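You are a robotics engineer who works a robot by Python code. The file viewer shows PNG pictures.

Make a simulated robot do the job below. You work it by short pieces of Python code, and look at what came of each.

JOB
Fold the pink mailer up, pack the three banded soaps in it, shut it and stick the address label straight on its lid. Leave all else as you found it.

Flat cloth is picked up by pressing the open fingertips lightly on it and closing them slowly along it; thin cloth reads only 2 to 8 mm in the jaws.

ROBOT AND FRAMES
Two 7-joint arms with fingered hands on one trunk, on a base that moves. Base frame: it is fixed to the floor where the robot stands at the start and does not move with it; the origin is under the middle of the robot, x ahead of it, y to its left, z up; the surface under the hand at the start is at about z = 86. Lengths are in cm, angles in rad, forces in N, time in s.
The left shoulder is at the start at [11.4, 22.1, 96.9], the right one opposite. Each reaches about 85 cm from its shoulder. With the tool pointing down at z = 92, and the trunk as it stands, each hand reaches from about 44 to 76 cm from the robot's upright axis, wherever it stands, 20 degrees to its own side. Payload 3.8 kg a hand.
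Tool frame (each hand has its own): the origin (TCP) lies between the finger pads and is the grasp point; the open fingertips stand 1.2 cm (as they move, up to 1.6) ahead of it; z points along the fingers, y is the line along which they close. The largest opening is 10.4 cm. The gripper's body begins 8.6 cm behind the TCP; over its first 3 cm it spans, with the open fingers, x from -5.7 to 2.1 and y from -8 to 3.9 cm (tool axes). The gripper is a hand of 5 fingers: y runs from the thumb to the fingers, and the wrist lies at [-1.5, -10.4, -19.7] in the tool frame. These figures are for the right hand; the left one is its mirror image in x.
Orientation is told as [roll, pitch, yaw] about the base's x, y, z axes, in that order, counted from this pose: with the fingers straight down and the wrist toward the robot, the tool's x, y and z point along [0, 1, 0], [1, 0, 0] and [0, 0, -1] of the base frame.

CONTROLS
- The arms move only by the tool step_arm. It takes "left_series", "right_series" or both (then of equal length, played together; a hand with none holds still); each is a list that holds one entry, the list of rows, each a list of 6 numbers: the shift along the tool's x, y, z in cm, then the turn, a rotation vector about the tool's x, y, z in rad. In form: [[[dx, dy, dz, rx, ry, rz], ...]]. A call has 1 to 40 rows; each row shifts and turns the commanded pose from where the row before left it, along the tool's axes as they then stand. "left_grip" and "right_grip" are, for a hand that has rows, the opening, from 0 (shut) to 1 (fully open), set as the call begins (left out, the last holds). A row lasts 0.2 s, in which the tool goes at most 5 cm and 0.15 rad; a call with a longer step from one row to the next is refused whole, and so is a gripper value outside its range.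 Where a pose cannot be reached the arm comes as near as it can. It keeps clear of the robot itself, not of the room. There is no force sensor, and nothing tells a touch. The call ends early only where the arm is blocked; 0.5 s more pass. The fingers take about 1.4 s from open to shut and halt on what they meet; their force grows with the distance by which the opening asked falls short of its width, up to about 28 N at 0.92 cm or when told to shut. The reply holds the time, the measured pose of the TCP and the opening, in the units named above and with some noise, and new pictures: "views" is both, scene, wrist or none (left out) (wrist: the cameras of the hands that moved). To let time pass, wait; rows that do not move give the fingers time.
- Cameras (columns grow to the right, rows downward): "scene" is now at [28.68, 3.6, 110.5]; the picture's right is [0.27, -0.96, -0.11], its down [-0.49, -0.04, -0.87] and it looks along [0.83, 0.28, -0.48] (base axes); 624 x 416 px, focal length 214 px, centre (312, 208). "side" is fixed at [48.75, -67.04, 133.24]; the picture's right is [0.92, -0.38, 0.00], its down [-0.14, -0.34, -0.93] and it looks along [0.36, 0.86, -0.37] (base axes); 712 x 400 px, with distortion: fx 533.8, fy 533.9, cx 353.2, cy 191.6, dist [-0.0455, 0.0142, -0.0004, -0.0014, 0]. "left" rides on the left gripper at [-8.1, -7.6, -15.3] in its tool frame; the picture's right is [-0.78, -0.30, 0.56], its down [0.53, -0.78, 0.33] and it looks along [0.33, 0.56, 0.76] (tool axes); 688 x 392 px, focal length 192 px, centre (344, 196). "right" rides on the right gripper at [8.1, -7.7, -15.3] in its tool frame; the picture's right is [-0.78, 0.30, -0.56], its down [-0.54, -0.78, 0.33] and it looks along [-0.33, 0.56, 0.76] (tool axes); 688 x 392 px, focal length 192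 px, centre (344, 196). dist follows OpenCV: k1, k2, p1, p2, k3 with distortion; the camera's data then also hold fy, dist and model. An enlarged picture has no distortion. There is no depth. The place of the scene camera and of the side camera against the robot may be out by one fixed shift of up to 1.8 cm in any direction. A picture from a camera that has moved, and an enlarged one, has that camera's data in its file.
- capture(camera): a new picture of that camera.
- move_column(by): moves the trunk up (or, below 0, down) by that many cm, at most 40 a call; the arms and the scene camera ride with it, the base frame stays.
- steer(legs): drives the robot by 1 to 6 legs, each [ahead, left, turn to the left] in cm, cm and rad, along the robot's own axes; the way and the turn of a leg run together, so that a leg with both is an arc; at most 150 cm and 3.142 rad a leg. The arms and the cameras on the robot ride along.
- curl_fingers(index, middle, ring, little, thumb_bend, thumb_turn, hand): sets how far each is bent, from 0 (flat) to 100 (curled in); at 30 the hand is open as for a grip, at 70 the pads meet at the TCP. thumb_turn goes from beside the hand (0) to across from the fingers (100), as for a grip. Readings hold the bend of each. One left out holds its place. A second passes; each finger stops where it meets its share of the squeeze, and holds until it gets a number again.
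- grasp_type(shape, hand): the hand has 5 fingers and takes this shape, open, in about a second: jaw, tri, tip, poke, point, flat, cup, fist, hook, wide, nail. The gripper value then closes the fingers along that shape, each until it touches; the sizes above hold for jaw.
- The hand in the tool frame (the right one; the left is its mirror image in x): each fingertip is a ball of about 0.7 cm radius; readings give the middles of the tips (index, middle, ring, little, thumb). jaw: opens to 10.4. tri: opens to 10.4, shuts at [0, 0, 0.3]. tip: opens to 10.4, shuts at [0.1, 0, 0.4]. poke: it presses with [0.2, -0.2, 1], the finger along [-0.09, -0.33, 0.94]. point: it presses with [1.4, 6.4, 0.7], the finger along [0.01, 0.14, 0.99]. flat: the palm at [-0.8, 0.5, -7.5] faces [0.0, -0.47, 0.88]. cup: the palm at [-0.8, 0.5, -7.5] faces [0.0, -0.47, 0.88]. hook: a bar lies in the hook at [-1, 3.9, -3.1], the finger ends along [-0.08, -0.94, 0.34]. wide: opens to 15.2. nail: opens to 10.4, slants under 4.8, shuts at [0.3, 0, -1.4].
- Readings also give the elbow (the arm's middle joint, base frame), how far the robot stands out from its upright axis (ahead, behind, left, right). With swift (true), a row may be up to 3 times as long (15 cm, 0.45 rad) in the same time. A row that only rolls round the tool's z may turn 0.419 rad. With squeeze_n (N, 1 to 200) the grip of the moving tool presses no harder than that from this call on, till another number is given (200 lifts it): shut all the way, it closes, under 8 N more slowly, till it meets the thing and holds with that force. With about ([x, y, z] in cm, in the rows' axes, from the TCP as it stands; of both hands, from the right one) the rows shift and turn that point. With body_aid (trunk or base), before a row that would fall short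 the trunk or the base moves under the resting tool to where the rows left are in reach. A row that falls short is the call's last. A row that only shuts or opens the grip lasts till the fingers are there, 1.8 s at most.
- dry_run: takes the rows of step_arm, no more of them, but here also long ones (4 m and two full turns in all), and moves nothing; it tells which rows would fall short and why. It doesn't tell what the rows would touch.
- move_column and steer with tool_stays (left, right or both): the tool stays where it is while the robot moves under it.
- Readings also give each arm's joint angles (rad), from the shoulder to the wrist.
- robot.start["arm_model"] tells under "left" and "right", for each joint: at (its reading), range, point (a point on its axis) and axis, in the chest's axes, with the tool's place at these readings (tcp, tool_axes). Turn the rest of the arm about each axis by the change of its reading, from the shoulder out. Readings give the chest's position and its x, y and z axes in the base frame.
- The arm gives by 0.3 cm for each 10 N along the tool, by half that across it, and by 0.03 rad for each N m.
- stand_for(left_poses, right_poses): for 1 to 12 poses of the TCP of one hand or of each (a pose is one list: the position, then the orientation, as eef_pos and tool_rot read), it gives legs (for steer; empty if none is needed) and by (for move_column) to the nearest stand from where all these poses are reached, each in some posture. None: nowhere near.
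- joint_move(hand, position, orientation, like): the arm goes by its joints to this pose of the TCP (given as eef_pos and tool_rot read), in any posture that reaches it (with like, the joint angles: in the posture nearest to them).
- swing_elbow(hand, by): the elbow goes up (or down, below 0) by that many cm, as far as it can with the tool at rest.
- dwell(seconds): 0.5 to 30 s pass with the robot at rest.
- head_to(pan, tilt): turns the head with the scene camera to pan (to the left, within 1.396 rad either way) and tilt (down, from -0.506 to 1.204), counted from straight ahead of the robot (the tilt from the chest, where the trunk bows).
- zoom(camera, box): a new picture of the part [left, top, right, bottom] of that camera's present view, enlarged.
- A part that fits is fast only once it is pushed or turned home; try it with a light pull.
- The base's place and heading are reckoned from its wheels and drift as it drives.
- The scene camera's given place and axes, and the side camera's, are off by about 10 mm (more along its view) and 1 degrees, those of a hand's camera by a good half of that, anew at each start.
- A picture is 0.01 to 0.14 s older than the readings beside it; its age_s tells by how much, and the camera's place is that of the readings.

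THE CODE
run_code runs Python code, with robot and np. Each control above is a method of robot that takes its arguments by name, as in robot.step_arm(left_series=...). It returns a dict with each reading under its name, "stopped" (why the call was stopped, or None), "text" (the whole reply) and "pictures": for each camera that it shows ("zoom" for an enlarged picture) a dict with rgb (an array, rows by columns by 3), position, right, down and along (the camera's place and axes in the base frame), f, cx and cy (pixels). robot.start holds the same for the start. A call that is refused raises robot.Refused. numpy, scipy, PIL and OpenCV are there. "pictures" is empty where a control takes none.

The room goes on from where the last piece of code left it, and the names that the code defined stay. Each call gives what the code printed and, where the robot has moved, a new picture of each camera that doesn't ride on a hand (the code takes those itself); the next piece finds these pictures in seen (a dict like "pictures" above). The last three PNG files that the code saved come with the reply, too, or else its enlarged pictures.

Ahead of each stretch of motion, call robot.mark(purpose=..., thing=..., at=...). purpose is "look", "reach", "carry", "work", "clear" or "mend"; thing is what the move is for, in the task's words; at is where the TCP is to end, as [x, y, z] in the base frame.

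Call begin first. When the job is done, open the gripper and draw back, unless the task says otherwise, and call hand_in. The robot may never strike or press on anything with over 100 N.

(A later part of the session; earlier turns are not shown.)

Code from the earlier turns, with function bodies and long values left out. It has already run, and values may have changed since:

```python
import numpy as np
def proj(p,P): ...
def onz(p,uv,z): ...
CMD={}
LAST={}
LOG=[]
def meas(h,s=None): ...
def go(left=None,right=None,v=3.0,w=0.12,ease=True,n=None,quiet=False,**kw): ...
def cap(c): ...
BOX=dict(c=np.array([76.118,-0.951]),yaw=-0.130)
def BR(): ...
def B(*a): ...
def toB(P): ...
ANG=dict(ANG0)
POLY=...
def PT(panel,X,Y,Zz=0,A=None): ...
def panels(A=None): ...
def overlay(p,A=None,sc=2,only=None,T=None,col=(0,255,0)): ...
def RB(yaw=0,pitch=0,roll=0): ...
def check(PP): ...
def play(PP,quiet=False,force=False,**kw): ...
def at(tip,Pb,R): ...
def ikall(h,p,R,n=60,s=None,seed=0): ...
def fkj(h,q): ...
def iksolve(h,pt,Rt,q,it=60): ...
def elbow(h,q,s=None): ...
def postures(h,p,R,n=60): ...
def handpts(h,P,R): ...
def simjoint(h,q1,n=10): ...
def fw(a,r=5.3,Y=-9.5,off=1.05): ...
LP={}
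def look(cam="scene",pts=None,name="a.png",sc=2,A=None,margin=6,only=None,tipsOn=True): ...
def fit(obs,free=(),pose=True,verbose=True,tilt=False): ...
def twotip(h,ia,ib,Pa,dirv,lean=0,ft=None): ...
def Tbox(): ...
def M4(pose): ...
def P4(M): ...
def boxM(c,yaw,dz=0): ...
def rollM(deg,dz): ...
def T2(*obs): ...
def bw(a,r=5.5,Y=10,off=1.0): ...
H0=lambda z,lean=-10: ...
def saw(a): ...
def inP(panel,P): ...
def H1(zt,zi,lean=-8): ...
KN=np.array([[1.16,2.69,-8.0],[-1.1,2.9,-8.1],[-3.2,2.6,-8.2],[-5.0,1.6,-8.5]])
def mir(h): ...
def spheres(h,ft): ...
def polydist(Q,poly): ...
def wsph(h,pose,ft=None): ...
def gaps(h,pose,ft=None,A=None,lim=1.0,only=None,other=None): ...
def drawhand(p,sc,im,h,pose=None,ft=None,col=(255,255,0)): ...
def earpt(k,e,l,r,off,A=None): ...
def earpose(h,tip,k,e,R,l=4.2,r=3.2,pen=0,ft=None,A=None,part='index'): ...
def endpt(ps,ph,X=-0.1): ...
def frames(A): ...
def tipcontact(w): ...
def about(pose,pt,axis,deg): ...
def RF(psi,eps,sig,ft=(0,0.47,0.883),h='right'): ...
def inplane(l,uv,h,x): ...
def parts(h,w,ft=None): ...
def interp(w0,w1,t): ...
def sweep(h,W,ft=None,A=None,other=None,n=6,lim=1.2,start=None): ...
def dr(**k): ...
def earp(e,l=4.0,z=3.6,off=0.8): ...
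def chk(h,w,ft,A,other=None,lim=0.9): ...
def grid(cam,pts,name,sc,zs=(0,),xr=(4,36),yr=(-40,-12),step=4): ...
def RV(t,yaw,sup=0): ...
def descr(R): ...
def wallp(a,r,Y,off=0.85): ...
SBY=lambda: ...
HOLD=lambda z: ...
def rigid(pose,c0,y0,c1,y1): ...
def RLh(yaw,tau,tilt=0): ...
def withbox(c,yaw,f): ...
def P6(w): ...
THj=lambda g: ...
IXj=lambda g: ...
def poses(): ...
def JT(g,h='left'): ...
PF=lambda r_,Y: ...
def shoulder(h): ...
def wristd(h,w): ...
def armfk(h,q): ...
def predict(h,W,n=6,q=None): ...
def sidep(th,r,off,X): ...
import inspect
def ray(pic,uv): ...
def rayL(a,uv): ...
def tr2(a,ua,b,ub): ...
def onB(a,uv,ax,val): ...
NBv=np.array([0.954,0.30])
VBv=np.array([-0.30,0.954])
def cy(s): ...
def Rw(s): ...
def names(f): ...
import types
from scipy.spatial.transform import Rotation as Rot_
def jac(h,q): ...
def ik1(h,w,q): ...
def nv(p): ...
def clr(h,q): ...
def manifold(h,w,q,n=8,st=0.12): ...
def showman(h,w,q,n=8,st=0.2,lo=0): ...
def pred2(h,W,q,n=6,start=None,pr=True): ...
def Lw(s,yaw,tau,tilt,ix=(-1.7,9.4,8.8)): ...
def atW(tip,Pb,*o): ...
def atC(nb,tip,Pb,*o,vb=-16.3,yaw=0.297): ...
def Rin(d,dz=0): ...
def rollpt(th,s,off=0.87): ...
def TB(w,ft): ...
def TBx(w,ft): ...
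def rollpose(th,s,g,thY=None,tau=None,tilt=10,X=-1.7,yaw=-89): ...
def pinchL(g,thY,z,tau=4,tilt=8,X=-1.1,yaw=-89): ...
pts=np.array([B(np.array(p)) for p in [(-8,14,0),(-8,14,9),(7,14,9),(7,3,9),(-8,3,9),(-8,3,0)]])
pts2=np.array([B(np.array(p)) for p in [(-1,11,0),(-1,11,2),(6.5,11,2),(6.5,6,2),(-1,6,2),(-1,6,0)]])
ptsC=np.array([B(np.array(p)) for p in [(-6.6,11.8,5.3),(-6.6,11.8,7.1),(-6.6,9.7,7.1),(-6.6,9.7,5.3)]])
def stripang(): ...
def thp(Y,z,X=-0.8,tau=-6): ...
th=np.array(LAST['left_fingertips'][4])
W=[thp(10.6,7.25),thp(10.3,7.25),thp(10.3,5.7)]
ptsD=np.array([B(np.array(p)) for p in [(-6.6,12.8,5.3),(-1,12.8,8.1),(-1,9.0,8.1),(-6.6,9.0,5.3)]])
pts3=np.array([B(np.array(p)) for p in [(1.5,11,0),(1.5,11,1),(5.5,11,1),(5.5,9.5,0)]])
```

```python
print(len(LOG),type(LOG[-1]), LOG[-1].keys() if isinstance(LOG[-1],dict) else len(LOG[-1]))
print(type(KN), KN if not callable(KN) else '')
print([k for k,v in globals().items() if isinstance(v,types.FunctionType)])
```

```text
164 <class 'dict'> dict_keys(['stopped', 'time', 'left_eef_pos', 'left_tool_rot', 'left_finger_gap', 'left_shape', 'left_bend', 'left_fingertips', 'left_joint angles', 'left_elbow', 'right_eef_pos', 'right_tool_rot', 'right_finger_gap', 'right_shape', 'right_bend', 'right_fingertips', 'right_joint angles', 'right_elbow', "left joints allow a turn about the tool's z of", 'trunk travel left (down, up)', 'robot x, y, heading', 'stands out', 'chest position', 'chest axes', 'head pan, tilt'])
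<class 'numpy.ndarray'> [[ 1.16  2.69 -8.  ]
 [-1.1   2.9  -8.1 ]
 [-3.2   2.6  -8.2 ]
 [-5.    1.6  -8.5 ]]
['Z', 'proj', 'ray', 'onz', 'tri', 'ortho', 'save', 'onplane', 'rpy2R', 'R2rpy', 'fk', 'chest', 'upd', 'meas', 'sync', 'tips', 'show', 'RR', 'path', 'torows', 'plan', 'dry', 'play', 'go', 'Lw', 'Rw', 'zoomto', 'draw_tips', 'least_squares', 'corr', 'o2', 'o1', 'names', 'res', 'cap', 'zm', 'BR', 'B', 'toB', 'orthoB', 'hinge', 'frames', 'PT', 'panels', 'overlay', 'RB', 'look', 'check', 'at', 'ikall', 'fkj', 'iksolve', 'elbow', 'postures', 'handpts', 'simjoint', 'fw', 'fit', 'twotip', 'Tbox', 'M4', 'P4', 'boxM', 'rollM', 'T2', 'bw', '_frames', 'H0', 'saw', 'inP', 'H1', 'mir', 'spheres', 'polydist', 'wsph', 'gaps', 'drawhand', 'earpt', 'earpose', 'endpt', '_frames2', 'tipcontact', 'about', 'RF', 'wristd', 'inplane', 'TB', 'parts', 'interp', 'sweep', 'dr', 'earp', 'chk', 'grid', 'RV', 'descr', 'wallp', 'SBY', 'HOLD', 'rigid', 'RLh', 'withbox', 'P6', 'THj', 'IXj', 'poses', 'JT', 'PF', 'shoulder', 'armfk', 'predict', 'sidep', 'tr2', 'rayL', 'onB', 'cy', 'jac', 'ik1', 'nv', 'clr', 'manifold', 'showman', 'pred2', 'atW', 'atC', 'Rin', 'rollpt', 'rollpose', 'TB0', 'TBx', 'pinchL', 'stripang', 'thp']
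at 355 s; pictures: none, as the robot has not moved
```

```python
import cv2
def ray(pic,uv):
    x_,y_=(uv[0]-pic['cx'])/pic['f'],(uv[1]-pic['cy'])/pic.get('fy',pic['f'])
    if pic.get('dist') is not None and np.any(pic.get('dist')):
        x_,y_=cv2.undistortPoints(np.array([[[x_,y_]]],float),np.eye(3),np.array(pic['dist'],float))[0,0]
    d=np.array(pic['along'])+np.array(pic['right'])*x_+np.array(pic['down'])*y_
    return np.array(pic['position'],float),d/np.linalg.norm(d)
p_=cap('side');P_=np.array([100,0,86.4]);uv=proj(p_,P_);print(uv,onz(p_,np.ravel(uv)[:2],86.4))
def hist(s):
    w=meas('left',s)
    return s['time'],s['left_shape'],s['left_finger_gap'],withbox(np.array([81.92,4.505]),-0.4004,lambda:(np.round(TBx(w,s['left_fingertips'])[[0,4]],1).tolist(),descr(w[1])))
for s in LOG:
    if 305<s['time']<326: print(hist(s))
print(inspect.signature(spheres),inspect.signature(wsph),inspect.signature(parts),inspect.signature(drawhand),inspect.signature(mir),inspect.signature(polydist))
```

```text
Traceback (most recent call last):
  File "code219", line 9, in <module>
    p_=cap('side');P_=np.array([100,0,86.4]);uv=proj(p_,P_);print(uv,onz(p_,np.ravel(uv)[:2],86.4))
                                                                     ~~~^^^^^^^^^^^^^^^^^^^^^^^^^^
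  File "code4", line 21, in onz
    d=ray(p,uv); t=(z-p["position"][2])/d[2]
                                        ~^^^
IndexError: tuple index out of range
at 355 s; pictures: none, as the robot has not moved
```

```python
_ray2=ray
def ray(pic,uv): return _ray2(pic,uv)[1]
def rayL(k,uv):
    pic,sc=LP[k]
    return _ray2(pic,(uv[0]/sc,uv[1]/sc))
p_=cap('side');P_=np.array([100,0,86.4]);uv=proj(p_,P_);print(uv,onz(p_,np.ravel(uv)[:2],86.4))
def hist(s):
    w=meas('left',s)
    return s['time'],s['left_shape'],s['left_finger_gap'],withbox(np.array([81.92,4.505]),-0.4004,lambda:(np.round(TBx(w,s['left_fingertips'])[[0,4]],1).tolist(),descr(w[1])))
for s in LOG:
    if 305<s['time']<326: print(hist(s))
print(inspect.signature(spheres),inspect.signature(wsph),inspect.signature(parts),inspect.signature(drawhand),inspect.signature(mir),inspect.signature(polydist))
```

```text
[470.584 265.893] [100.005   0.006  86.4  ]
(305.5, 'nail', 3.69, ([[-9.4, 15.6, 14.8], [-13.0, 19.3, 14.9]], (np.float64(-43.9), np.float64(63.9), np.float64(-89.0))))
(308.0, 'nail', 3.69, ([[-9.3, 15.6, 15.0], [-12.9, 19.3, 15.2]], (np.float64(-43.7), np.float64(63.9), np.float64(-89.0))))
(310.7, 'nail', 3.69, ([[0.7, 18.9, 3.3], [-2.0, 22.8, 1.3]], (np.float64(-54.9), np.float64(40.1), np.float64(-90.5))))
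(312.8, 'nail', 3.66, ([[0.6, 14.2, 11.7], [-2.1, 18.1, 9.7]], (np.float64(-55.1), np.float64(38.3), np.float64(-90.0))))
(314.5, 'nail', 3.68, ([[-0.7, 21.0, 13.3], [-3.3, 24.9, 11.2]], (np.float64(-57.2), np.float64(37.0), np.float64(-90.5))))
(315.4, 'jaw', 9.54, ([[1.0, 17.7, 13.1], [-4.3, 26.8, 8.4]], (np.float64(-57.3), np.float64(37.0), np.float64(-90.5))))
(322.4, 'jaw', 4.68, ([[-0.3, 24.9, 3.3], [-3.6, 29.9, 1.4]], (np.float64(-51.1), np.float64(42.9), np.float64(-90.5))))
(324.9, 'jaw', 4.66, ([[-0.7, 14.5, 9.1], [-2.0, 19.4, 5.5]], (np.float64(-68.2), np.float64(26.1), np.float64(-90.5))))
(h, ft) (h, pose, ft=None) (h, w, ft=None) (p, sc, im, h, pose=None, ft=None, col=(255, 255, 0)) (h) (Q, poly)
at 355 s; pictures: none, as the robot has not moved
```

```python
o=wsph('right',CMD['right'],JT(0.5,'right'));print(type(o),len(o),[ (type(z),np.shape(z)) for z in o][:4])
o=spheres('right',JT(0.5,'right'));print(type(o),len(o))
if isinstance(o,list):
    for z in o: 
        if z[-1] in('index','thumb') or str(z[0]).startswith(('i','t')) or str(z[-1]).startswith(('i','t')): print(z)
else:
    C_,R_,N_=o[:3]
    print(sorted(set(N_)))
    for c_,r__,n_ in zip(C_,R_,N_):
        if str(n_)[0] in 'it0': print(n_,np.round(c_,1),round(r__,2))
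```

```text
<class 'tuple'> 3 [(<class 'numpy.ndarray'>, (160, 3)), (<class 'numpy.ndarray'>, (160,)), (<class 'numpy.ndarray'>, (160,))]
<class 'tuple'> 2
Traceback (most recent call last):
  File "code221", line 8, in <module>
    C_,R_,N_=o[:3]
    ^^^^^^^^
ValueError: not enough values to unpack (expected 3, got 2)
at 355 s; pictures: none, as the robot has not moved
```

```python
C_,R_,N_=wsph('right',(np.zeros(3),np.eye(3)),JT(0.4,'right'))
for n_ in dict.fromkeys(N_):
    m=N_==n_;print(n_,m.sum(),np.round(C_[m][0],1),np.round(C_[m][-1],1),np.round(R_[m].max(),2))
```

```text
index 19 [ 1.2  2.7 -8. ] [0.6 2.8 0.4] 0.95
middle 20 [-1.1  2.9 -8.1] [-1.1  2.8  0.4] 0.95
ring 19 [-3.2  2.6 -8.2] [-2.8  2.9  0. ] 0.95
little 16 [-5.   1.6 -8.5] [-4.2  2.9 -1.5] 0.95
thumb 25 [  1.3  -3.3 -10.3] [ 0.  -2.9  0.3] 1.8
palm 45 [ 0.6  1.2 -9. ] [ -3.1  -4.2 -13.8] 2.2
wrist 12 [ -1.5  -6.3 -15.8] [ -1.5 -10.4 -19.7] 4.3
cam 4 [  8.6  -8.3 -16.3] [  9.2  -9.2 -17.6] 2.4
at 355 s; pictures: none, as the robot has not moved
```

```python
def pdist2(Q,poly):
    poly=np.array(poly,float);A_=poly;B_=np.roll(poly,-1,0);E=B_-A_
    t=np.clip(((Q[:,None]-A_)*E).sum(2)/(E*E).sum(1),0,1)
    d=np.linalg.norm(Q[:,None]-(A_+t[...,None]*E),axis=2).min(1)
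    ins=np.zeros(len(Q),bool)
    for p,q in zip(A_,B_):
        if p[1]!=q[1]: ins^=((p[1]>Q[:,1])!=(q[1]>Q[:,1]))&(Q[:,0]<(q[0]-p[0])*(Q[:,1]-p[1])/(q[1]-p[1])+p[0])
    return np.where(ins,0,d)
def hsph(h,w,ft):
    C,R,N=wsph(h,w,ft)
    return C,R,N
o=wsph('right',CMD['right'],JT(0.5,'right'));print(o[0][18],CMD['right'][0])
```

```text
[98.454 10.234 90.947] [95.783  8.176 90.92 ]
at 355 s; pictures: none, as the robot has not moved
```

```python
def hB(h,w,ft):
    C,R,N=wsph(h,w,ft)
    return (C-B(np.zeros(3)))@BR(),R,N
def pgap(panel,H,A):
    C,R,N=H
    o=PT(panel,0,0,0,A);ex=PT(panel,1,0,0,A)-o;ey=PT(panel,0,1,0,A)-o;ez=np.cross(ex,ey)
    D=C-o;Q=np.c_[D@ex,D@ey];dz=D@ez
    d=np.hypot(pdist2(Q,POLY[panel]),dz)-R-0.15
    i=d.argmin();return d[i],N[i],C[i],dz[i]
def allg(H,A,lim=0.8,skip=()):
    return {k:(round(float(v[0]),1),str(v[1])) for k in POLY if k not in skip for v in [pgap(k,H,A)] if v[0]<lim}
def earang(ear,H,A):
    for e in np.arange(175,-1,-1.0):
        A2=dict(A);A2[ear]=e
        d,n_,c_,_=pgap(ear,H,A2)
        if d<0: return e,str(n_),np.round(c_,1).tolist()
    return None
ANG.update(F=89,Bk=89,oL=90,sL=81,iL=99,eFL=90,eBL=90,lid=0,eFR=66,eBR=10)
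def RRh(yaw,tau,tilt=0): return RLh(yaw,tau,tilt)
for gg in (0.3,0.36,0.42):
  ft=JT(gg,'right')
  for Y in (-12,-10,-8.5,-7.5):
    w=at(np.array([0,0,0.3]),np.array([-0.25,Y,4.0]),RRh(0,7))
    H=hB('right',w,ft);print(gg,Y,earang('eFR',H,ANG),earang('eBR',H,ANG),allg(H,ANG,0.8,('eFR','eBR')))
```

```text
0.3 -12 (np.float64(102.0), 'thumb', [-4.8, -11.6, 6.2]) (np.float64(97.0), 'index', [2.3, -11.3, 5.8]) {}
0.3 -10 (np.float64(151.0), 'thumb', [-4.9, -9.5, 6.7]) (np.float64(121.0), 'index', [2.3, -9.3, 5.8]) {'F': (0.8, 'thumb')}
0.3 -8.5 (np.float64(163.0), 'thumb', [-4.8, -8.1, 6.2]) (np.float64(133.0), 'index', [2.2, -7.8, 5.2]) {'F': (0.8, 'thumb')}
0.3 -7.5 (np.float64(166.0), 'thumb', [-4.8, -7.1, 6.2]) (np.float64(139.0), 'index', [2.2, -6.8, 5.2]) {'F': (0.8, 'thumb')}
0.36 -12 (np.float64(104.0), 'thumb', [-5.0, -11.6, 6.2]) (np.float64(97.0), 'index', [2.6, -11.3, 5.8]) {'F': (0.7, 'thumb')}
0.36 -10 (np.float64(157.0), 'thumb', [-5.1, -9.5, 6.7]) (np.float64(123.0), 'index', [2.6, -9.3, 5.8]) {'F': (0.6, 'thumb')}
0.36 -8.5 (np.float64(167.0), 'thumb', [-5.0, -8.1, 6.2]) (np.float64(135.0), 'index', [2.5, -7.8, 5.3]) {'F': (0.6, 'thumb')}
0.36 -7.5 (np.float64(169.0), 'thumb', [-5.0, -7.1, 6.2]) (np.float64(141.0), 'index', [2.5, -6.8, 5.3]) {'F': (0.6, 'thumb')}
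0.42 -12 (np.float64(107.0), 'thumb', [-5.3, -11.6, 6.2]) (np.float64(98.0), 'index', [2.9, -11.3, 6.4]) {'F': (0.4, 'thumb')}
0.42 -10 (np.float64(164.0), 'thumb', [-5.3, -9.6, 6.2]) (np.float64(125.0), 'index', [2.8, -9.3, 5.9]) {'F': (0.3, 'thumb')}
0.42 -8.5 (np.float64(171.0), 'thumb', [-5.3, -8.1, 6.2]) (np.float64(138.0), 'index', [2.8, -7.8, 5.3]) {'F': (0.3, 'thumb')}
0.42 -7.5 (np.float64(173.0), 'thumb', [-5.3, -7.1, 6.2]) (np.float64(144.0), 'index', [2.8, -6.8, 5.3]) {'F': (0.3, 'thumb')}
at 355 s; pictures: none, as the robot has not moved
```

```python
def ea(ear,H,A):
    o=earang(ear,H,A);return None if o is None else (int(o[0]),o[1][:2],o[2][2])
for gg,tau,X,z in [(0.45,-10,0.3,4.3),(0.45,-10,0.6,4.3),(0.42,-15,0.2,4.2),(0.5,-8,0.5,4.4)]:
  ft=JT(gg,'right');print(gg,tau,X,np.round(TBx(at(np.array([0,0,0.3]),np.array([X,0,z]),RRh(0,tau)),ft)[[0,4]],1).tolist())
  for Y in (-12,-10,-9,-8,-7):
    w=at(np.array([0,0,0.3]),np.array([X,Y,z]),RRh(0,tau))
    H=hB('right',w,ft);print('   ',Y,ea('eFR',H,ANG),ea('eBR',H,ANG),allg(H,ANG,0.8,('eFR','eBR')))
```

```text
0.45 -10 0.3 [[3.3, 0.6, 3.7], [-2.8, 0.0, 4.9]]
    -12 (90, 'th', 6.4) (106, 'in', 6.6) {'wR': (-0.1, 'middle')}
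    -10 (124, 'th', 6.4) (146, 'in', 6.6) {'Bk': (0.2, 'middle'), 'lid': (0.2, 'middle'), 'wR': (-0.3, 'middle')}
    -9 (136, 'th', 6.4) (156, 'mi', 6.5) {'Bk': (0.2, 'middle'), 'lid': (-0.2, 'middle'), 'wR': (-0.2, 'middle')}
    -8 (142, 'th', 5.9) (165, 'mi', 6.5) {'Bk': (0.2, 'middle'), 'lid': (-0.2, 'middle'), 'wR': (0.1, 'ring')}
    -7 (146, 'th', 5.9) (169, 'mi', 6.5) {'Bk': (0.2, 'middle'), 'lid': (-0.2, 'middle'), 'wR': (0.2, 'ring')}
0.45 -10 0.6 [[3.6, 0.6, 3.7], [-2.5, -0.0, 4.9]]
    -12 (90, 'th', 6.4) (109, 'in', 6.6) {'lid': (0.8, 'index'), 'wR': (-0.4, 'middle')}
    -10 (122, 'th', 6.4) (151, 'in', 6.6) {'Bk': (-0.1, 'middle'), 'lid': (0.0, 'middle'), 'wR': (-0.6, 'middle')}
    -9 (133, 'th', 6.4) (171, 'mi', 7.0) {'Bk': (-0.1, 'middle'), 'lid': (-0.5, 'middle'), 'wR': (-0.5, 'middle')}
    -8 (139, 'th', 5.9) (174, 'mi', 6.5) {'Bk': (-0.1, 'middle'), 'lid': (-0.5, 'middle'), 'wR': (-0.2, 'ring')}
    -7 (143, 'th', 5.4) (175, 'mi', 6.5) {'Bk': (-0.1, 'middle'), 'lid': (-0.5, 'middle'), 'wR': (-0.1, 'ring')}
0.42 -15 0.2 [[3.0, 0.6, 3.4], [-2.7, -0.0, 5.0]]
    -12 (89, 'th', 6.0) (111, 'in', 6.6) {'Bk': (0.8, 'index'), 'wR': (-0.2, 'middle')}
    -10 (121, 'th', 6.6) (175, 'mi', 6.7) {'Bk': (-0.3, 'middle'), 'lid': (0.1, 'middle'), 'wR': (-0.3, 'middle')}
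    -9 (132, 'th', 6.6) (175, 'mi', 6.7) {'Bk': (-0.3, 'middle'), 'lid': (-0.3, 'middle'), 'wR': (-0.3, 'middle')}
    -8 (139, 'th', 6.0) (175, 'mi', 6.7) {'Bk': (-0.3, 'middle'), 'lid': (-0.3, 'middle'), 'wR': (-0.0, 'ring')}
    -7 (144, 'th', 5.5) (175, 'mi', 6.7) {'Bk': (-0.3, 'middle'), 'lid': (-0.3, 'middle'), 'wR': (0.1, 'ring')}
0.5 -8 0.5 [[3.8, 0.6, 3.9], [-2.9, -0.0, 4.9]]
    -12 (90, 'th', 6.4) (108, 'in', 6.3) {'wR': (-0.4, 'middle')}
    -10 (125, 'th', 6.4) (148, 'in', 6.3) {'Bk': (0.2, 'middle'), 'lid': (0.1, 'middle'), 'wR': (-0.5, 'middle')}
    -9 (137, 'th', 6.4) (158, 'mi', 6.9) {'Bk': (0.2, 'middle'), 'lid': (-0.5, 'middle'), 'wR': (-0.5, 'middle')}
    -8 (143, 'th', 6.4) (166, 'mi', 6.4) {'Bk': (0.2, 'middle'), 'lid': (-0.5, 'middle'), 'wR': (-0.1, 'ring')}
    -7 (147, 'th', 5.9) (170, 'mi', 6.4) {'Bk': (0.2, 'middle'), 'lid': (-0.5, 'middle'), 'wR': (-0.0, 'ring')}
at 355 s; pictures: none, as the robot has not moved
```

```python
for gg,tau,X,z in [(0.42,-4,0.1,4.5),(0.44,-5,0.1,4.5)]:
  ft=JT(gg,'right');print(gg,tau,X,np.round(TBx(at(np.array([0,0,0.3]),np.array([X,0,z]),RRh(0,tau)),ft)[[0,4]],1).tolist())
  for Y in (-10,-9,-8,-7):
    w=at(np.array([0,0,0.3]),np.array([X,Y,z]),RRh(0,tau))
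    H=hB('right',w,ft);print('   ',Y,ea('eFR',H,ANG),ea('eBR',H,ANG),allg(H,ANG,0.8,('eFR','eBR')))
cK=86*NBv-13.5*VBv;yK=0.3047-np.radians(6)
T0=np.array([0,0,0.3])
def K(f): return withbox(cK,yK,f)
Lpin=lambda: at(T0,np.array([-1.1,10.9,4.2]),RLh(-89,-10,7))
qL=pred2('left',[Lpin(),K(Lpin)],np.array(LAST['left_joint angles']))
wK=K(Lpin)
piv=K(lambda:B(np.array([0,11.5,-0.3])));axX=K(lambda:BR()[:,0])
pred2('left',[about(wK,piv,axX,-17)],qL,start=wK)
WRr=K(lambda:[at(T0,np.array([3,-19,5]),RRh(0,-4)),at(T0,np.array([0,-7.5,4.5]),RRh(0,-4)),at(T0,np.array([0,-16,9]),RRh(20,5)),at(T0,np.array([-1,-26,3]),RRh(80,35)),at(T0,np.array([-1,-18,3]),RRh(80,35)),at(T0,np.array([-1,-12,8]),RRh(88,20)),at(T0,np.array([-1,-10,1.8]),RRh(89,-11,5))])
pred2('right',WRr,np.array(LAST['right_joint angles']));
```

```text
0.42 -4 0.1 [[3.0, 0.6, 4.2], [-2.9, 0.0, 4.7]]
    -10 (131, 'th', 6.6) (133, 'in', 6.2) {'lid': (0.7, 'middle'), 'wR': (0.4, 'middle')}
    -9 (143, 'th', 6.6) (143, 'in', 6.2) {'lid': (0.4, 'middle'), 'wR': (0.4, 'middle')}
    -8 (149, 'th', 6.6) (148, 'in', 5.7) {'lid': (0.4, 'middle'), 'wR': (0.8, 'ring')}
    -7 (150, 'th', 5.7) (152, 'mi', 6.4) {'lid': (0.4, 'middle')}
0.44 -5 0.1 [[3.1, 0.6, 4.2], [-3.0, 0.0, 4.8]]
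    -10 (130, 'th', 6.7) (134, 'in', 6.2) {'lid': (0.6, 'middle'), 'wR': (0.2, 'middle')}
    -9 (142, 'th', 6.7) (144, 'in', 6.2) {'lid': (0.3, 'middle'), 'wR': (0.3, 'middle')}
    -8 (148, 'th', 6.2) (149, 'in', 5.7) {'lid': (0.3, 'middle'), 'wR': (0.7, 'ring')}
    -7 (151, 'th', 5.8) (154, 'mi', 6.3) {'lid': (0.3, 'middle'), 'wR': (0.7, 'ring')}
0 el [ 66.9  11.2 106.4] wr [ 97.9   1.6 112.2] [ 1.62  0.16 -0.83  0.59  1.27 -1.52 -1.19] clr [9.  9.  9.  3.7] 
1 el [62.3 23.2 98.4] wr [ 85.5   4.4 112.2] [ 1.27  0.57 -0.74  1.56  1.38 -1.65 -0.84] clr [3.6 6.2 4.7 6.1] 
0 el [ 65.5   7.3 100.4] wr [ 89.  -13.6 110.2] [ 1.41  0.03 -0.82  1.03  1.26 -1.28 -0.88] clr [2.8 6.1 5.4 9. ] 
0 el [ 53.2 -55.1 111.4] wr [ 77.9 -33.3 112.1] [ 1.9   0.87 -1.63  1.77  1.18 -1.25  0.99] clr [9. 9. 9. 9.] 
1 el [ 58.3 -49.2 111.9] wr [ 76.1 -21.5 111.6] [ 1.9   0.6  -1.64  1.78  1.13 -1.35  1.26] clr [9. 9. 9. 9.] 
2 el [ 50.1 -57.4 111.6] wr [ 72.9 -33.8 114.5] [ 1.93  1.   -1.58  1.97  1.21 -1.07  0.75] clr [9. 9. 9. 9.] 
3 el [ 45.6 -59.5 104.5] wr [ 78.2 -58.9  99.8] [ 1.42  1.15 -1.35  1.35  2.74 -1.16 -1.58] clr [9.  7.9 9.  9. ] 
4 el [ 47.3 -58.7 104. ] wr [ 79.1 -51.   99.8] [ 1.43  1.09 -1.37  1.5   2.69 -0.96 -1.49] clr [9.  7.9 9.  9. ] 
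5 el [ 52.9 -55.4 108.2] wr [ 82.9 -42.  109.7] [ 1.73  0.89 -1.48  1.48  2.4  -1.07 -1.14] clr [9. 9. 9. 9.] 
6 el [ 57.3 -50.5 112.3] wr [ 82.8 -29.7 109.9] [ 1.93  0.65 -1.76  1.53  1.94 -1.09 -0.77] clr [9. 9. 9. 9.]
at 355 s; pictures: none, as the robot has not moved
```

```python
def rotw(w,pt,ax,deg):
    Q=Rot_.from_rotvec(np.array(ax)*np.radians(deg)).as_matrix();return (pt+Q@(w[0]-pt),Q@w[1])
for nb,vb,dy in [(86,-13.5,6),(88,-15,6),(88,-15,0)]:
    cK=nb*NBv+vb*VBv;yK=0.3047-np.radians(dy);wK=K(Lpin)
    piv=K(lambda:B(np.array([0,11.5,-0.3])));axX=K(lambda:BR()[:,0])
    print(nb,vb,dy);pred2('left',[Lpin(),wK,rotw(wK,piv,axX,-17)],np.array(LAST['left_joint angles']))
```

```text
86 -13.5 6
0 el [ 66.9  11.2 106.4] wr [ 97.9   1.6 112.2] [ 1.62  0.16 -0.83  0.59  1.27 -1.52 -1.19] clr [9.  9.  9.  3.7] 
1 el [62.3 23.2 98.4] wr [ 85.5   4.4 112.2] [ 1.27  0.57 -0.74  1.56  1.38 -1.65 -0.84] clr [3.6 6.2 4.7 6.1] 
2 el [59.6 25.7 95.9] wr [ 86.3  11.7 109.2] [ 1.11  0.65 -0.57  1.55  1.58 -1.52 -0.97] clr [3.4 3.7 2.4 9. ] 
88 -15 6
0 el [ 66.9  11.2 106.4] wr [ 97.9   1.6 112.2] [ 1.62  0.16 -0.83  0.59  1.27 -1.52 -1.19] clr [9.  9.  9.  3.7] 
1 el [63.5 21.1 99.1] wr [ 87.5   2.9 112.2] [ 1.32  0.5  -0.77  1.44  1.35 -1.63 -0.87] clr [3.7 6.9 5.1 5.7] 
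2 el [61.1 23.7 96.5] wr [ 88.3  10.2 109.2] [ 1.17  0.58 -0.6   1.44  1.54 -1.53 -1.  ] clr [2.4 4.3 2.6 9. ] 
88 -15 0
0 el [ 66.9  11.2 106.4] wr [ 97.9   1.6 112.2] [ 1.62  0.16 -0.83  0.59  1.27 -1.52 -1.19] clr [9.  9.  9.  3.7] 
1 el [62.8 22.2 98.5] wr [ 85.6   2.7 112.2] [ 1.29  0.54 -0.77  1.54  1.32 -1.61 -0.73] clr [3.4 6.3 5.1 6. ] 
2 el [59.7 25.3 95.7] wr [ 85.6  10.1 109.2] [ 1.11  0.63 -0.58  1.58  1.51 -1.46 -0.85] clr [2.9 3.5 2.9 9. ]
at 355 s; pictures: none, as the robot has not moved
```

```python
W=[thp(10.6,7.7),thp(12.6,7.6),Lpin()]
robot.mark(purpose='reach',thing='left wall of the pink mailer, to hold it',at=list(map(float,W[-1][0])))
r=go(left=W,v=1.5,w=0.08,quiet=True)
print(np.round(TBx(meas('left'),LAST['left_fingertips']),2).tolist(),LAST['left_finger_gap'])
r=go(left=[CMD['left']],n=1,ease=False,left_grip=0)
print(np.round(TBx(meas('left'),LAST['left_fingertips']),2).tolist(),LAST['left_finger_gap'])
look('scene',name='d.png',sc=1.5);look('right',pts,name='b.png',sc=1.5,only=[],tipsOn=False,margin=2)
```

```text
[[-1.69, 9.11, 3.55], [-0.05, 9.06, 3.79], [1.62, 8.93, 4.38], [2.93, 8.49, 5.63], [-1.22, 12.85, 4.44]] 2.39
t 358.0 stopped: None
left [95.94, 24.58, 90.8] [0.118, 0.173, -1.245] err [-0.15 -0.04 -0.12] gap 0.42 bend [70.0, 69.0, 70.0, 71.0, 67.0, 100.0] elbow [60.67, 31.76, 106.16] q [1.6, 0.18, -0.82, 0.65, 1.26, -1.53, -1.16]
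right [95.77, 8.19, 90.9] [0.008, -0.11, 0.478] err [-0.01  0.01 -0.02] gap 0.0 bend [71.0, 71.0, 72.0, 72.0, 69.0, 100.0] elbow [70.98, -28.55, 110.32] q [1.84, 0.58, -1.63, 1.57, 1.05, -1.0, 0.91]
[[-1.45, 10.09, 3.9], [-0.01, 10.25, 3.95], [1.54, 10.12, 4.42], [2.83, 10.07, 5.91], [-1.35, 11.93, 4.39]] 0.42
at 358 s; pictures: scene, side, d.png, b.png
```

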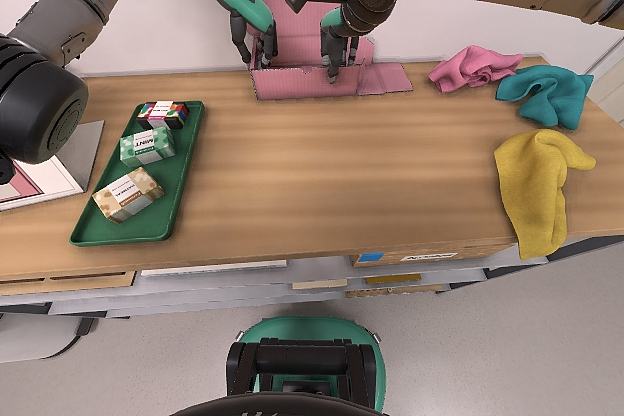

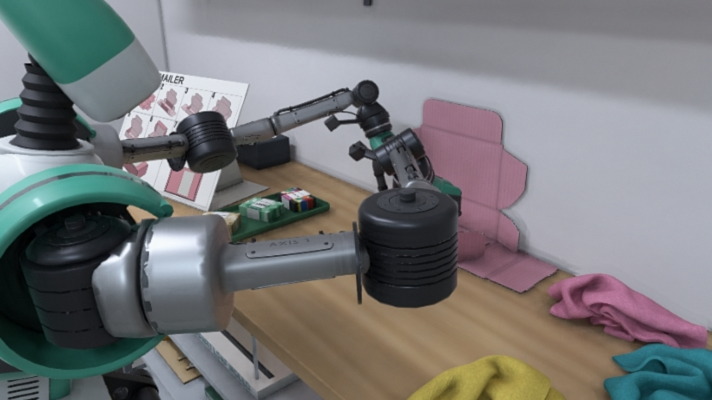

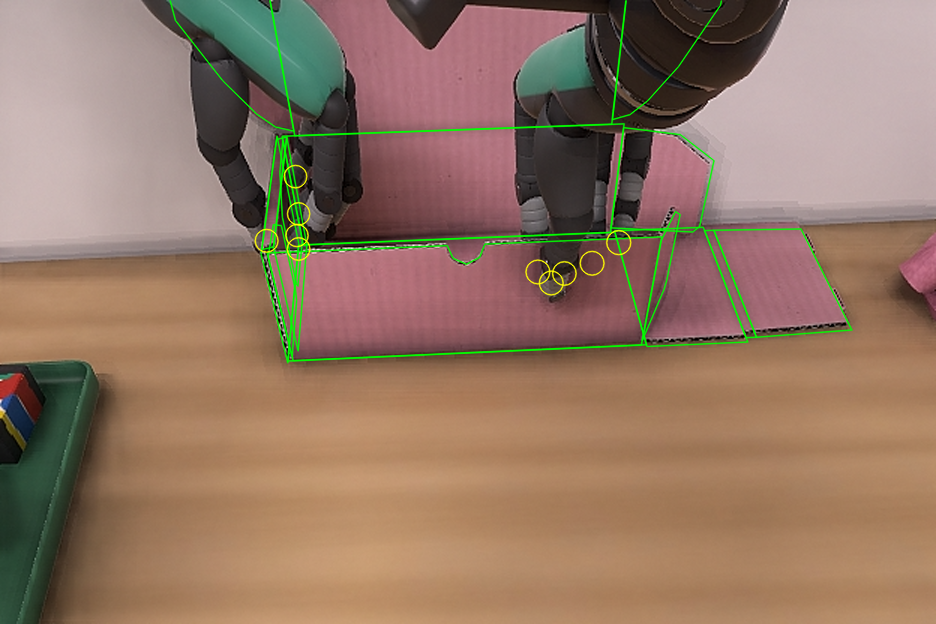

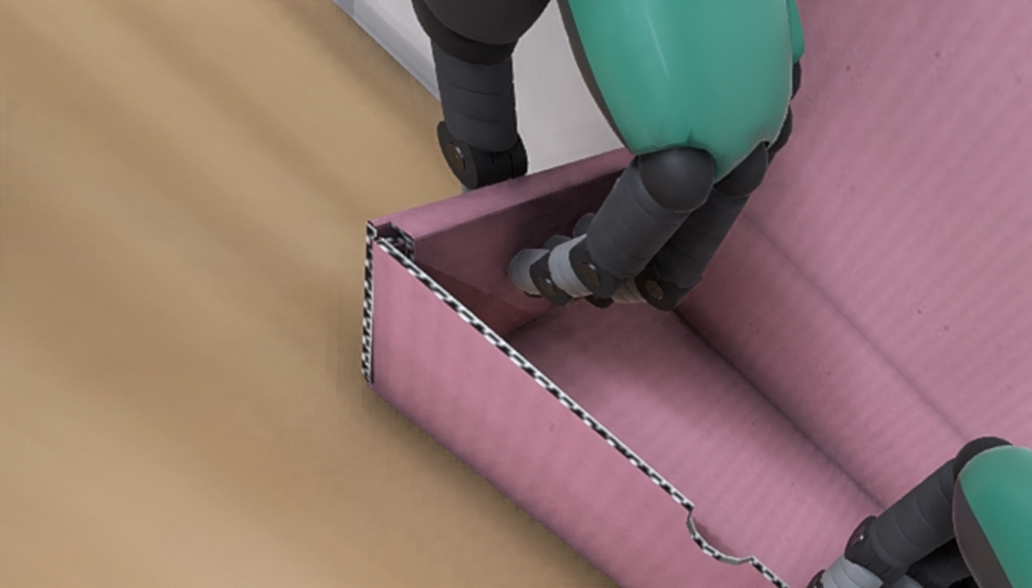

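```python
cK=88*NBv-15*VBv;yK=0.3047-np.radians(3)
c0=BOX['c'].copy();y0=float(BOX['yaw'])
L0=CMD['left']
def cyK(s): return c0+(cK-c0)*s,y0+(yK-y0)*s
def LK(s,dz=0):
    c,y=cyK(s);w=rigid(L0,c0,y0,c,y);return (w[0]+np.array([0,0,dz]),w[1])
def RK(s,P,*o):
    c,y=cyK(s);return withbox(c,y,lambda:at(T0,np.array(P,float),RRh(*o)))
ftw=JT(0.42,'right')
SS=[0,0,0.3,0.7,1.0]
WR=[RK(0,(-7.2,-4.8,5.0),10,6),RK(0,(-7.2,-5.2,8.6),9,5),RK(0.3,(-5.5,-11,9.3),6,2),RK(0.7,(-1.5,-18,8.6),2,-2),RK(1,(3.3,-20.5,7),0,-4)]
WL=[LK(0),LK(0),LK(0.3,0.1),LK(0.7,0.1),LK(1,0)]
def sweep2(h,W,S,cyf,ft,A,lim=0.8,n=5,skip=()):
    w0=CMD[h];s0=S[0]
    for i,(w,s) in enumerate(zip(W,S)):
        res={}
        for t in np.linspace(0,1,n+1)[1:]:
            c,y=cyf(s0+(s-s0)*t)
            for k,v in withbox(c,y,lambda:allg(hB(h,interp(w0,w,t),ft),A,lim,skip)).items():
                if k not in res or v[0]<res[k][0]: res[k]=v
        print(i,res);w0=w;s0=s
sweep2('right',WR,SS,cyK,ftw,ANG)
pred2('right',WR,np.array(LAST['right_joint angles']));pred2('left',WL[2:],np.array(LAST['left_joint angles']));
```

```text
0 {}
1 {}
2 {}
3 {}
4 {}
0 el [ 58.8 -49.  110.7] wr [ 80.7 -24.5 110.2] [ 1.86  0.59 -1.63  1.61  1.05 -1.04  0.93] clr [9. 9. 9. 9.] 
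1 el [ 58.7 -48.8 112.2] wr [ 81.  -24.6 114.1] [ 1.91  0.59 -1.6   1.59  1.13 -1.11  0.89] clr [9. 9. 9. 9.] 
2 el [ 56.2 -52.1 112.6] wr [ 79.7 -29.1 115.4] [ 1.94  0.73 -1.59  1.67  1.19 -1.17  0.87] clr [9. 9. 9. 9.] 
3 el [ 53.7 -54.7 112.2] wr [ 79.7 -34.7 115.4] [ 1.94  0.85 -1.59  1.68  1.26 -1.22  0.81] clr [9. 9. 9. 9.] 
4 el [ 53.7 -54.8 111.7] wr [ 81.1 -36.7 114.1] [ 1.92  0.85 -1.61  1.61  1.27 -1.21  0.78] clr [9. 9. 9. 9.] 
0 el [ 66.2  15.7 102.5] wr [ 94.5   1.9 112.3] [ 1.48  0.31 -0.8   0.99  1.27 -1.58 -1.01] clr [7.  9.  7.7 4.5] 
1 el [64.6 19.4 99.9] wr [ 90.    2.4 112.3] [ 1.37  0.44 -0.77  1.31  1.3  -1.62 -0.88] clr [4.4 7.7 5.5 8.2] 
2 el [63.3 21.6 98.5] wr [ 86.6   2.8 112.2] [ 1.29  0.52 -0.75  1.5   1.33 -1.63 -0.8 ] clr [3.1 6.3 4.9 9. ]
at 358 s; pictures: none, as the robot has not moved
```

```python
gw=0.42*10.4/15.2
robot.mark(purpose='clear',thing='front wall of the pink mailer',at=list(map(float,WR[1][0])))
r=go(right=[WR[0],WR[1]],v=1.5,w=0.08,right_grip=gw,quiet=True)
print(LAST['right_fingertips'],np.round(ftw,2).tolist(),LAST['right_finger_gap'])
robot.mark(purpose='carry',thing='pink mailer, out from the room wall',at=list(map(float,WL[-1][0])))
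r=go(left=WL[2:],right=WR[2:],v=2.0,w=0.08)
BOX['c']=cK.copy();BOX['yaw']=yK
look('scene',name='d.png',sc=2);look('right',name='b.png',sc=2);look('left',name='a.png',sc=2)
```

```text
[[0.66, 2.82, 0.44], [-1.19, 2.86, 0.44], [-2.94, 2.82, -0.02], [-4.3, 3.11, -1.15], [-0.03, -2.93, 0.25]] [[0.6, 2.88, 0.35], [-1.1, 2.88, 0.4], [-2.75, 2.98, 0.0], [-4.25, 2.97, -1.49], [0.0, -2.98, 0.28]] 4.23
t 362.4 stopped: None
left [84.29, 22.34, 91.04] [0.119, 0.17, -1.282] err [-0.35  0.03  0.12] gap 0.32 bend [68.0, 69.0, 71.0, 72.0, 67.0, 100.0] elbow [53.5, 40.29, 99.44] q [1.31, 0.54, -0.79, 1.51, 1.36, -1.61, -0.79]
right [96.94, -7.12, 93.72] [0.001, 0.073, 0.247] err [ 0.15 -0.19 -0.01] gap 4.3 bend [53.0, 53.0, 53.0, 54.0, 53.0, 100.0] elbow [67.62, -36.31, 111.77] q [1.9, 0.86, -1.59, 1.61, 1.26, -1.22, 0.78]
at 362 s; pictures: scene, side, d.png, b.png, a.png
```

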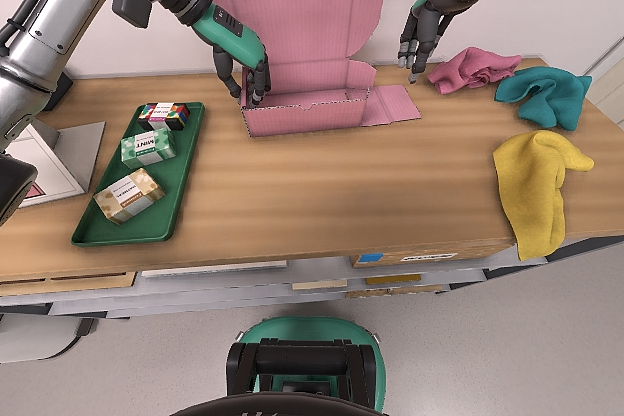

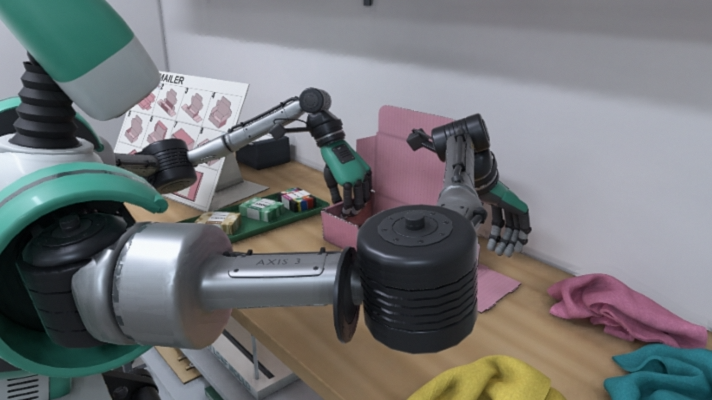

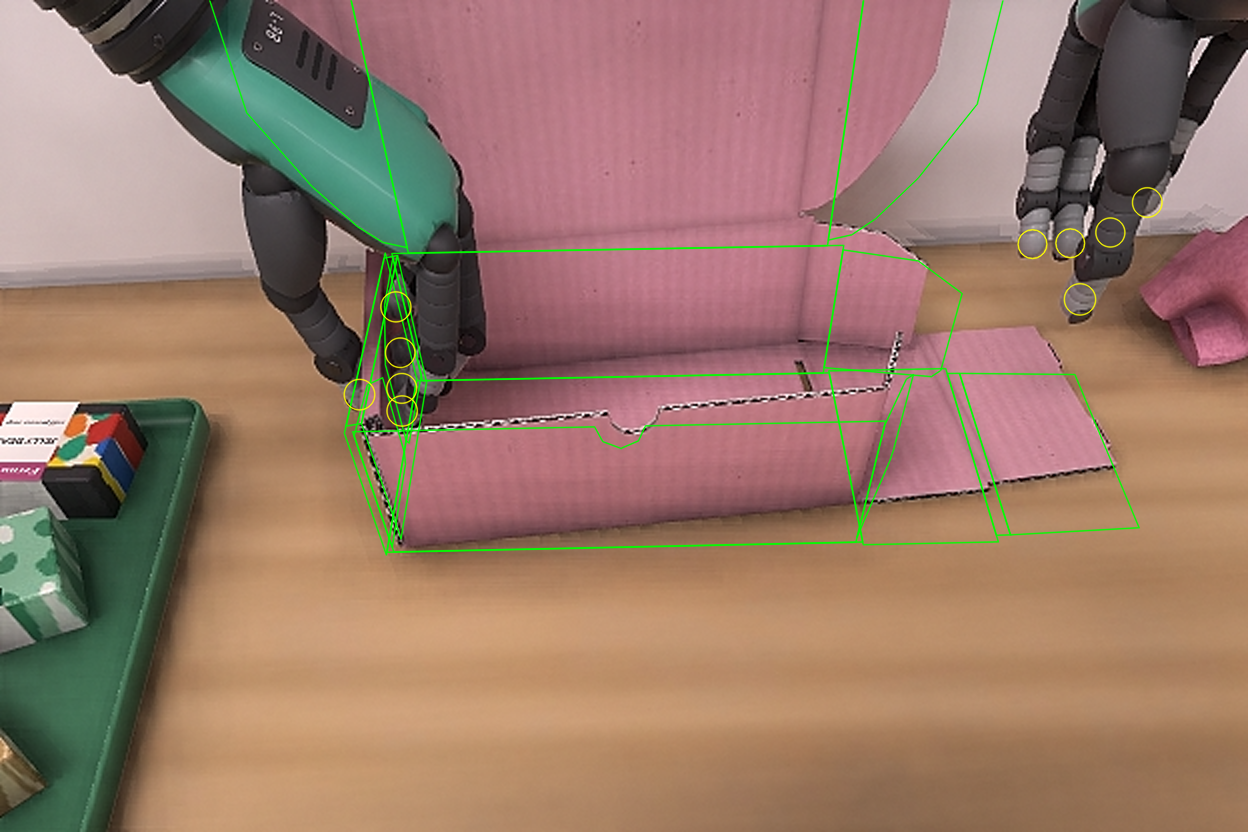

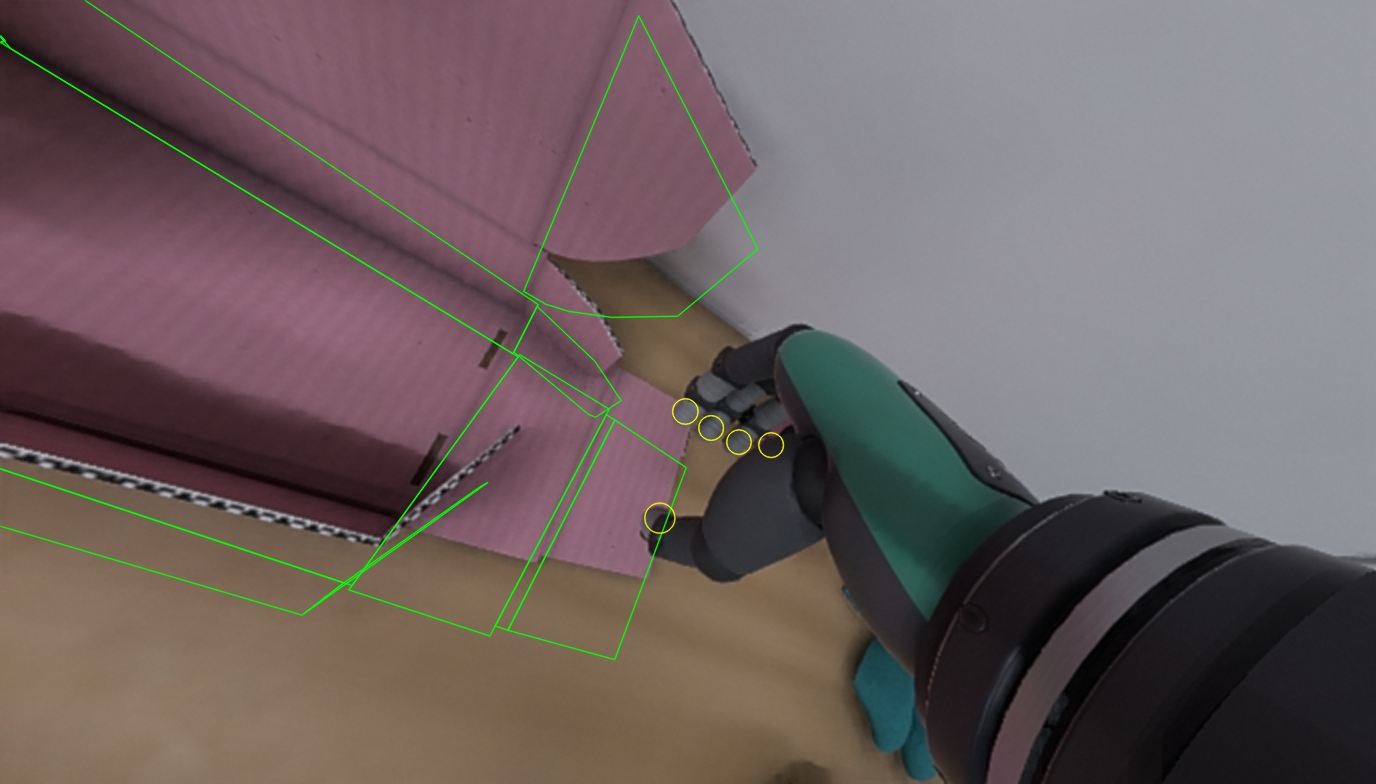

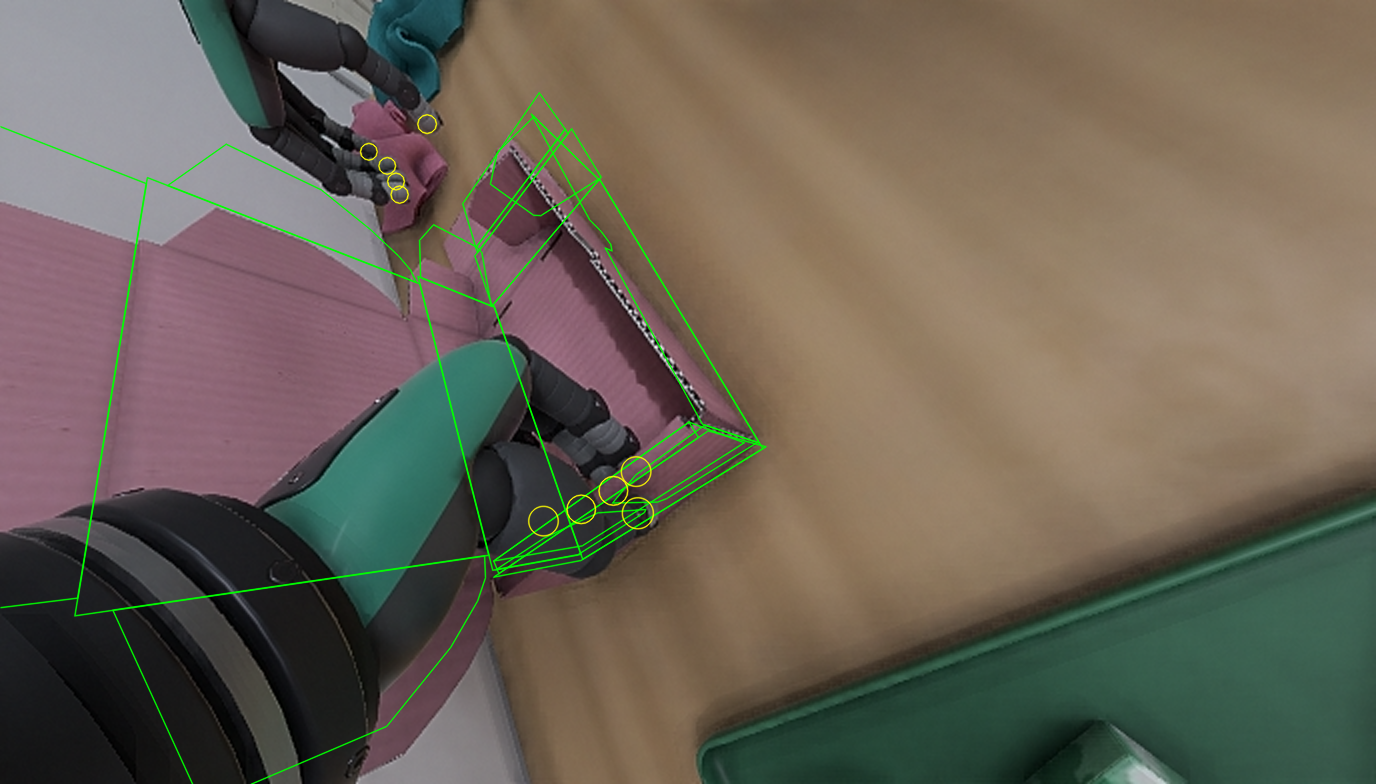

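```python
ANG.update(lid=-12,Bk=85,F=86)
fit([('d',(888,388),'F',-13.1,-11),('d',(402,545),'oL',-6.8,11.33),('d',(1113,465),'iR',-6.05,-24.78),('d',(1036,328),'iR',6.05,-24.78),('d',(803,215),'lid',13.1,-10.2),('d',(922,262),'eBR',11.3,-17.2),('d',(900,333),'eFR',-11.3,-17.2),
 ('b',(380,543),'F',-13.1,-11),('b',(520,428),'eFR',-11.3,-17.2),('b',(643,577),'iR',-6.05,-24.78),('b',(757,165),'wR',18.8,-15.75),('b',(622,353),'eBR',11.3,-17.2),('b',(493,349),'base',3.5,-10.66),('b',(430,459),'base',-3.5,-10.66),
 ('a',(138,240),'lid',26,-10.2),('a',(217,208),'wR',23.4,-15.75),('a',(512,145),'F',-13.1,-11),('a',(704,412),'F',-13.1,11)],free=('F','Bk','lid','wR','eFR','eBR'))
print(np.round(nv(B(np.zeros(3))),1),np.degrees(BOX['yaw']-0.3047))
print(np.round(TBx(meas('left'),LAST['left_fingertips']),2).tolist())
look('scene',name='d.png',sc=2)
```

```text
BOX [90.3  12.75] 0.3492 {'F': 81.6, 'Bk': 78.6, 'lid': 18.8, 'wR': -20.0, 'eFR': 66.9, 'eBR': 32.3} res [0.04 0.23 0.33 0.22 0.57 0.29 0.36 0.24 0.13 0.38 3.23 0.25 0.28 0.19 0.75 1.61 0.35 0.39]
[ 90.  -14.9  86.4] 2.548042818551605
[[-2.91, 10.27, 4.07], [-1.33, 10.29, 4.15], [0.38, 10.22, 4.82], [1.54, 10.07, 6.29], [-2.22, 12.09, 4.58]]
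at 362 s; pictures: d.png
```

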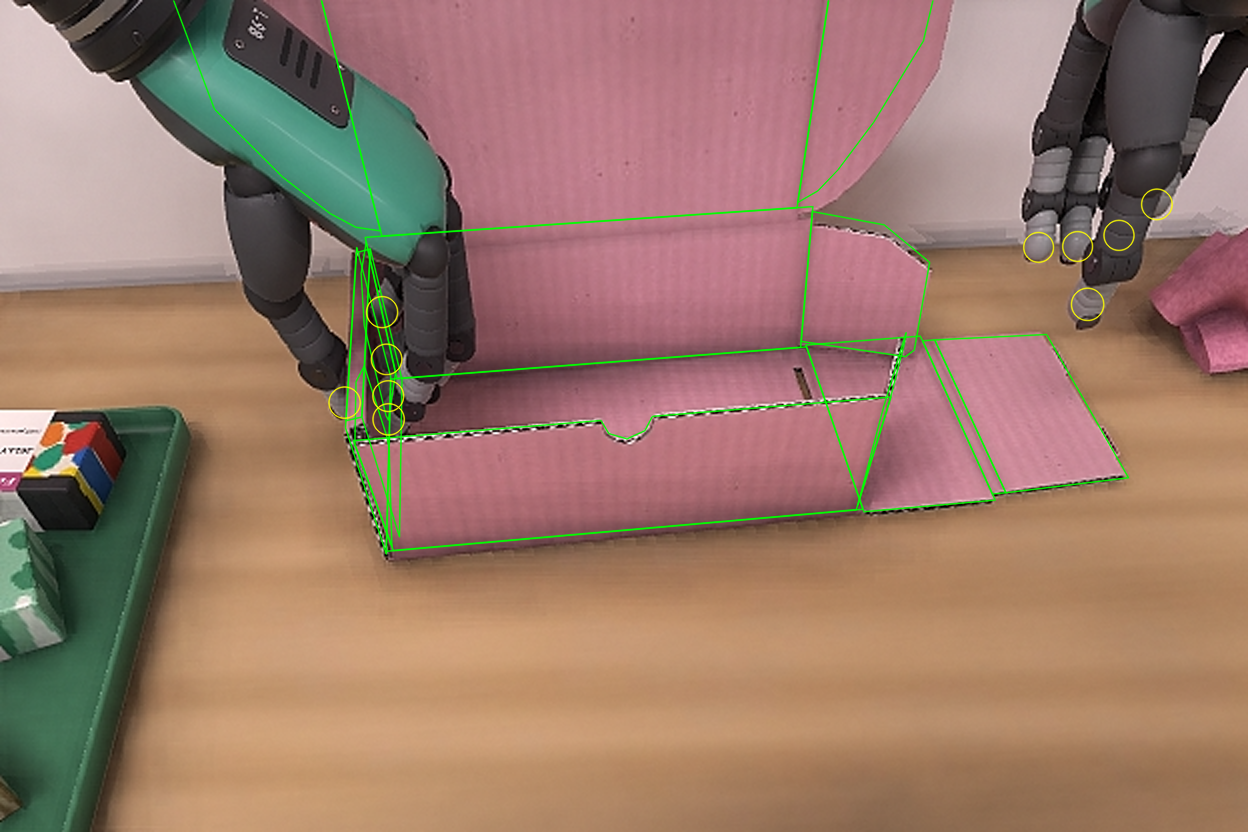

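```python
ANG.update(lid=-5,Bk=85,F=86,wR=0)
OB=[('d',(886,396),'F',-13.1,-11),('d',(389,557),'oL',-6.8,11.33),('d',(1127,479),'iR',-6.05,-24.78),('d',(1046,335),'iR',6.05,-24.78),('d',(800,218),'lid',13.1,-10.2),('d',(927,269),'eBR',11.3,-17.2),('d',(899,340),'eFR',-11.3,-17.2),
 ('b',(380,543),'F',-13.1,-11),('b',(520,428),'eFR',-11.3,-17.2),('b',(643,577),'iR',-6.05,-24.78),('b',(622,353),'eBR',11.3,-17.2),('b',(493,349),'base',3.5,-10.66),('b',(430,459),'base',-3.5,-10.66),
 ('a',(138,240),'lid',26,-10.2),('a',(512,145),'F',-13.1,-11),('a',(704,412),'F',-13.1,11),('a',(217,208),'wR',23.4,-15.75)]
fit(OB,free=('F','Bk','lid','eFR','eBR','wR'))
print(np.round(nv(B(np.zeros(3))),1),np.degrees(BOX['yaw']-0.3047))
print(np.round(TBx(meas('left'),LAST['left_fingertips']),2).tolist())
look('right',name='b.png',sc=2);look('left',name='a.png',sc=2);look('side',name='c.png',sc=2)
```

```text
BOX [89.97 12.76] 0.3593 {'F': 83.9, 'Bk': 83.2, 'lid': 7.6, 'eFR': 66.4, 'eBR': 25.2, 'wR': 2.8} res [0.13 0.26 0.04 0.15 0.32 0.23 0.25 0.23 0.15 0.35 0.13 0.06 0.16 0.23 0.36 0.27 0.51]
[ 89.7 -14.8  86.4] 3.130636736840046
[[-2.49, 10.17, 4.07], [-0.91, 10.18, 4.15], [0.79, 10.09, 4.82], [1.96, 9.93, 6.29], [-1.79, 11.98, 4.58]]
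at 362 s; pictures: b.png, a.png, c.png
```

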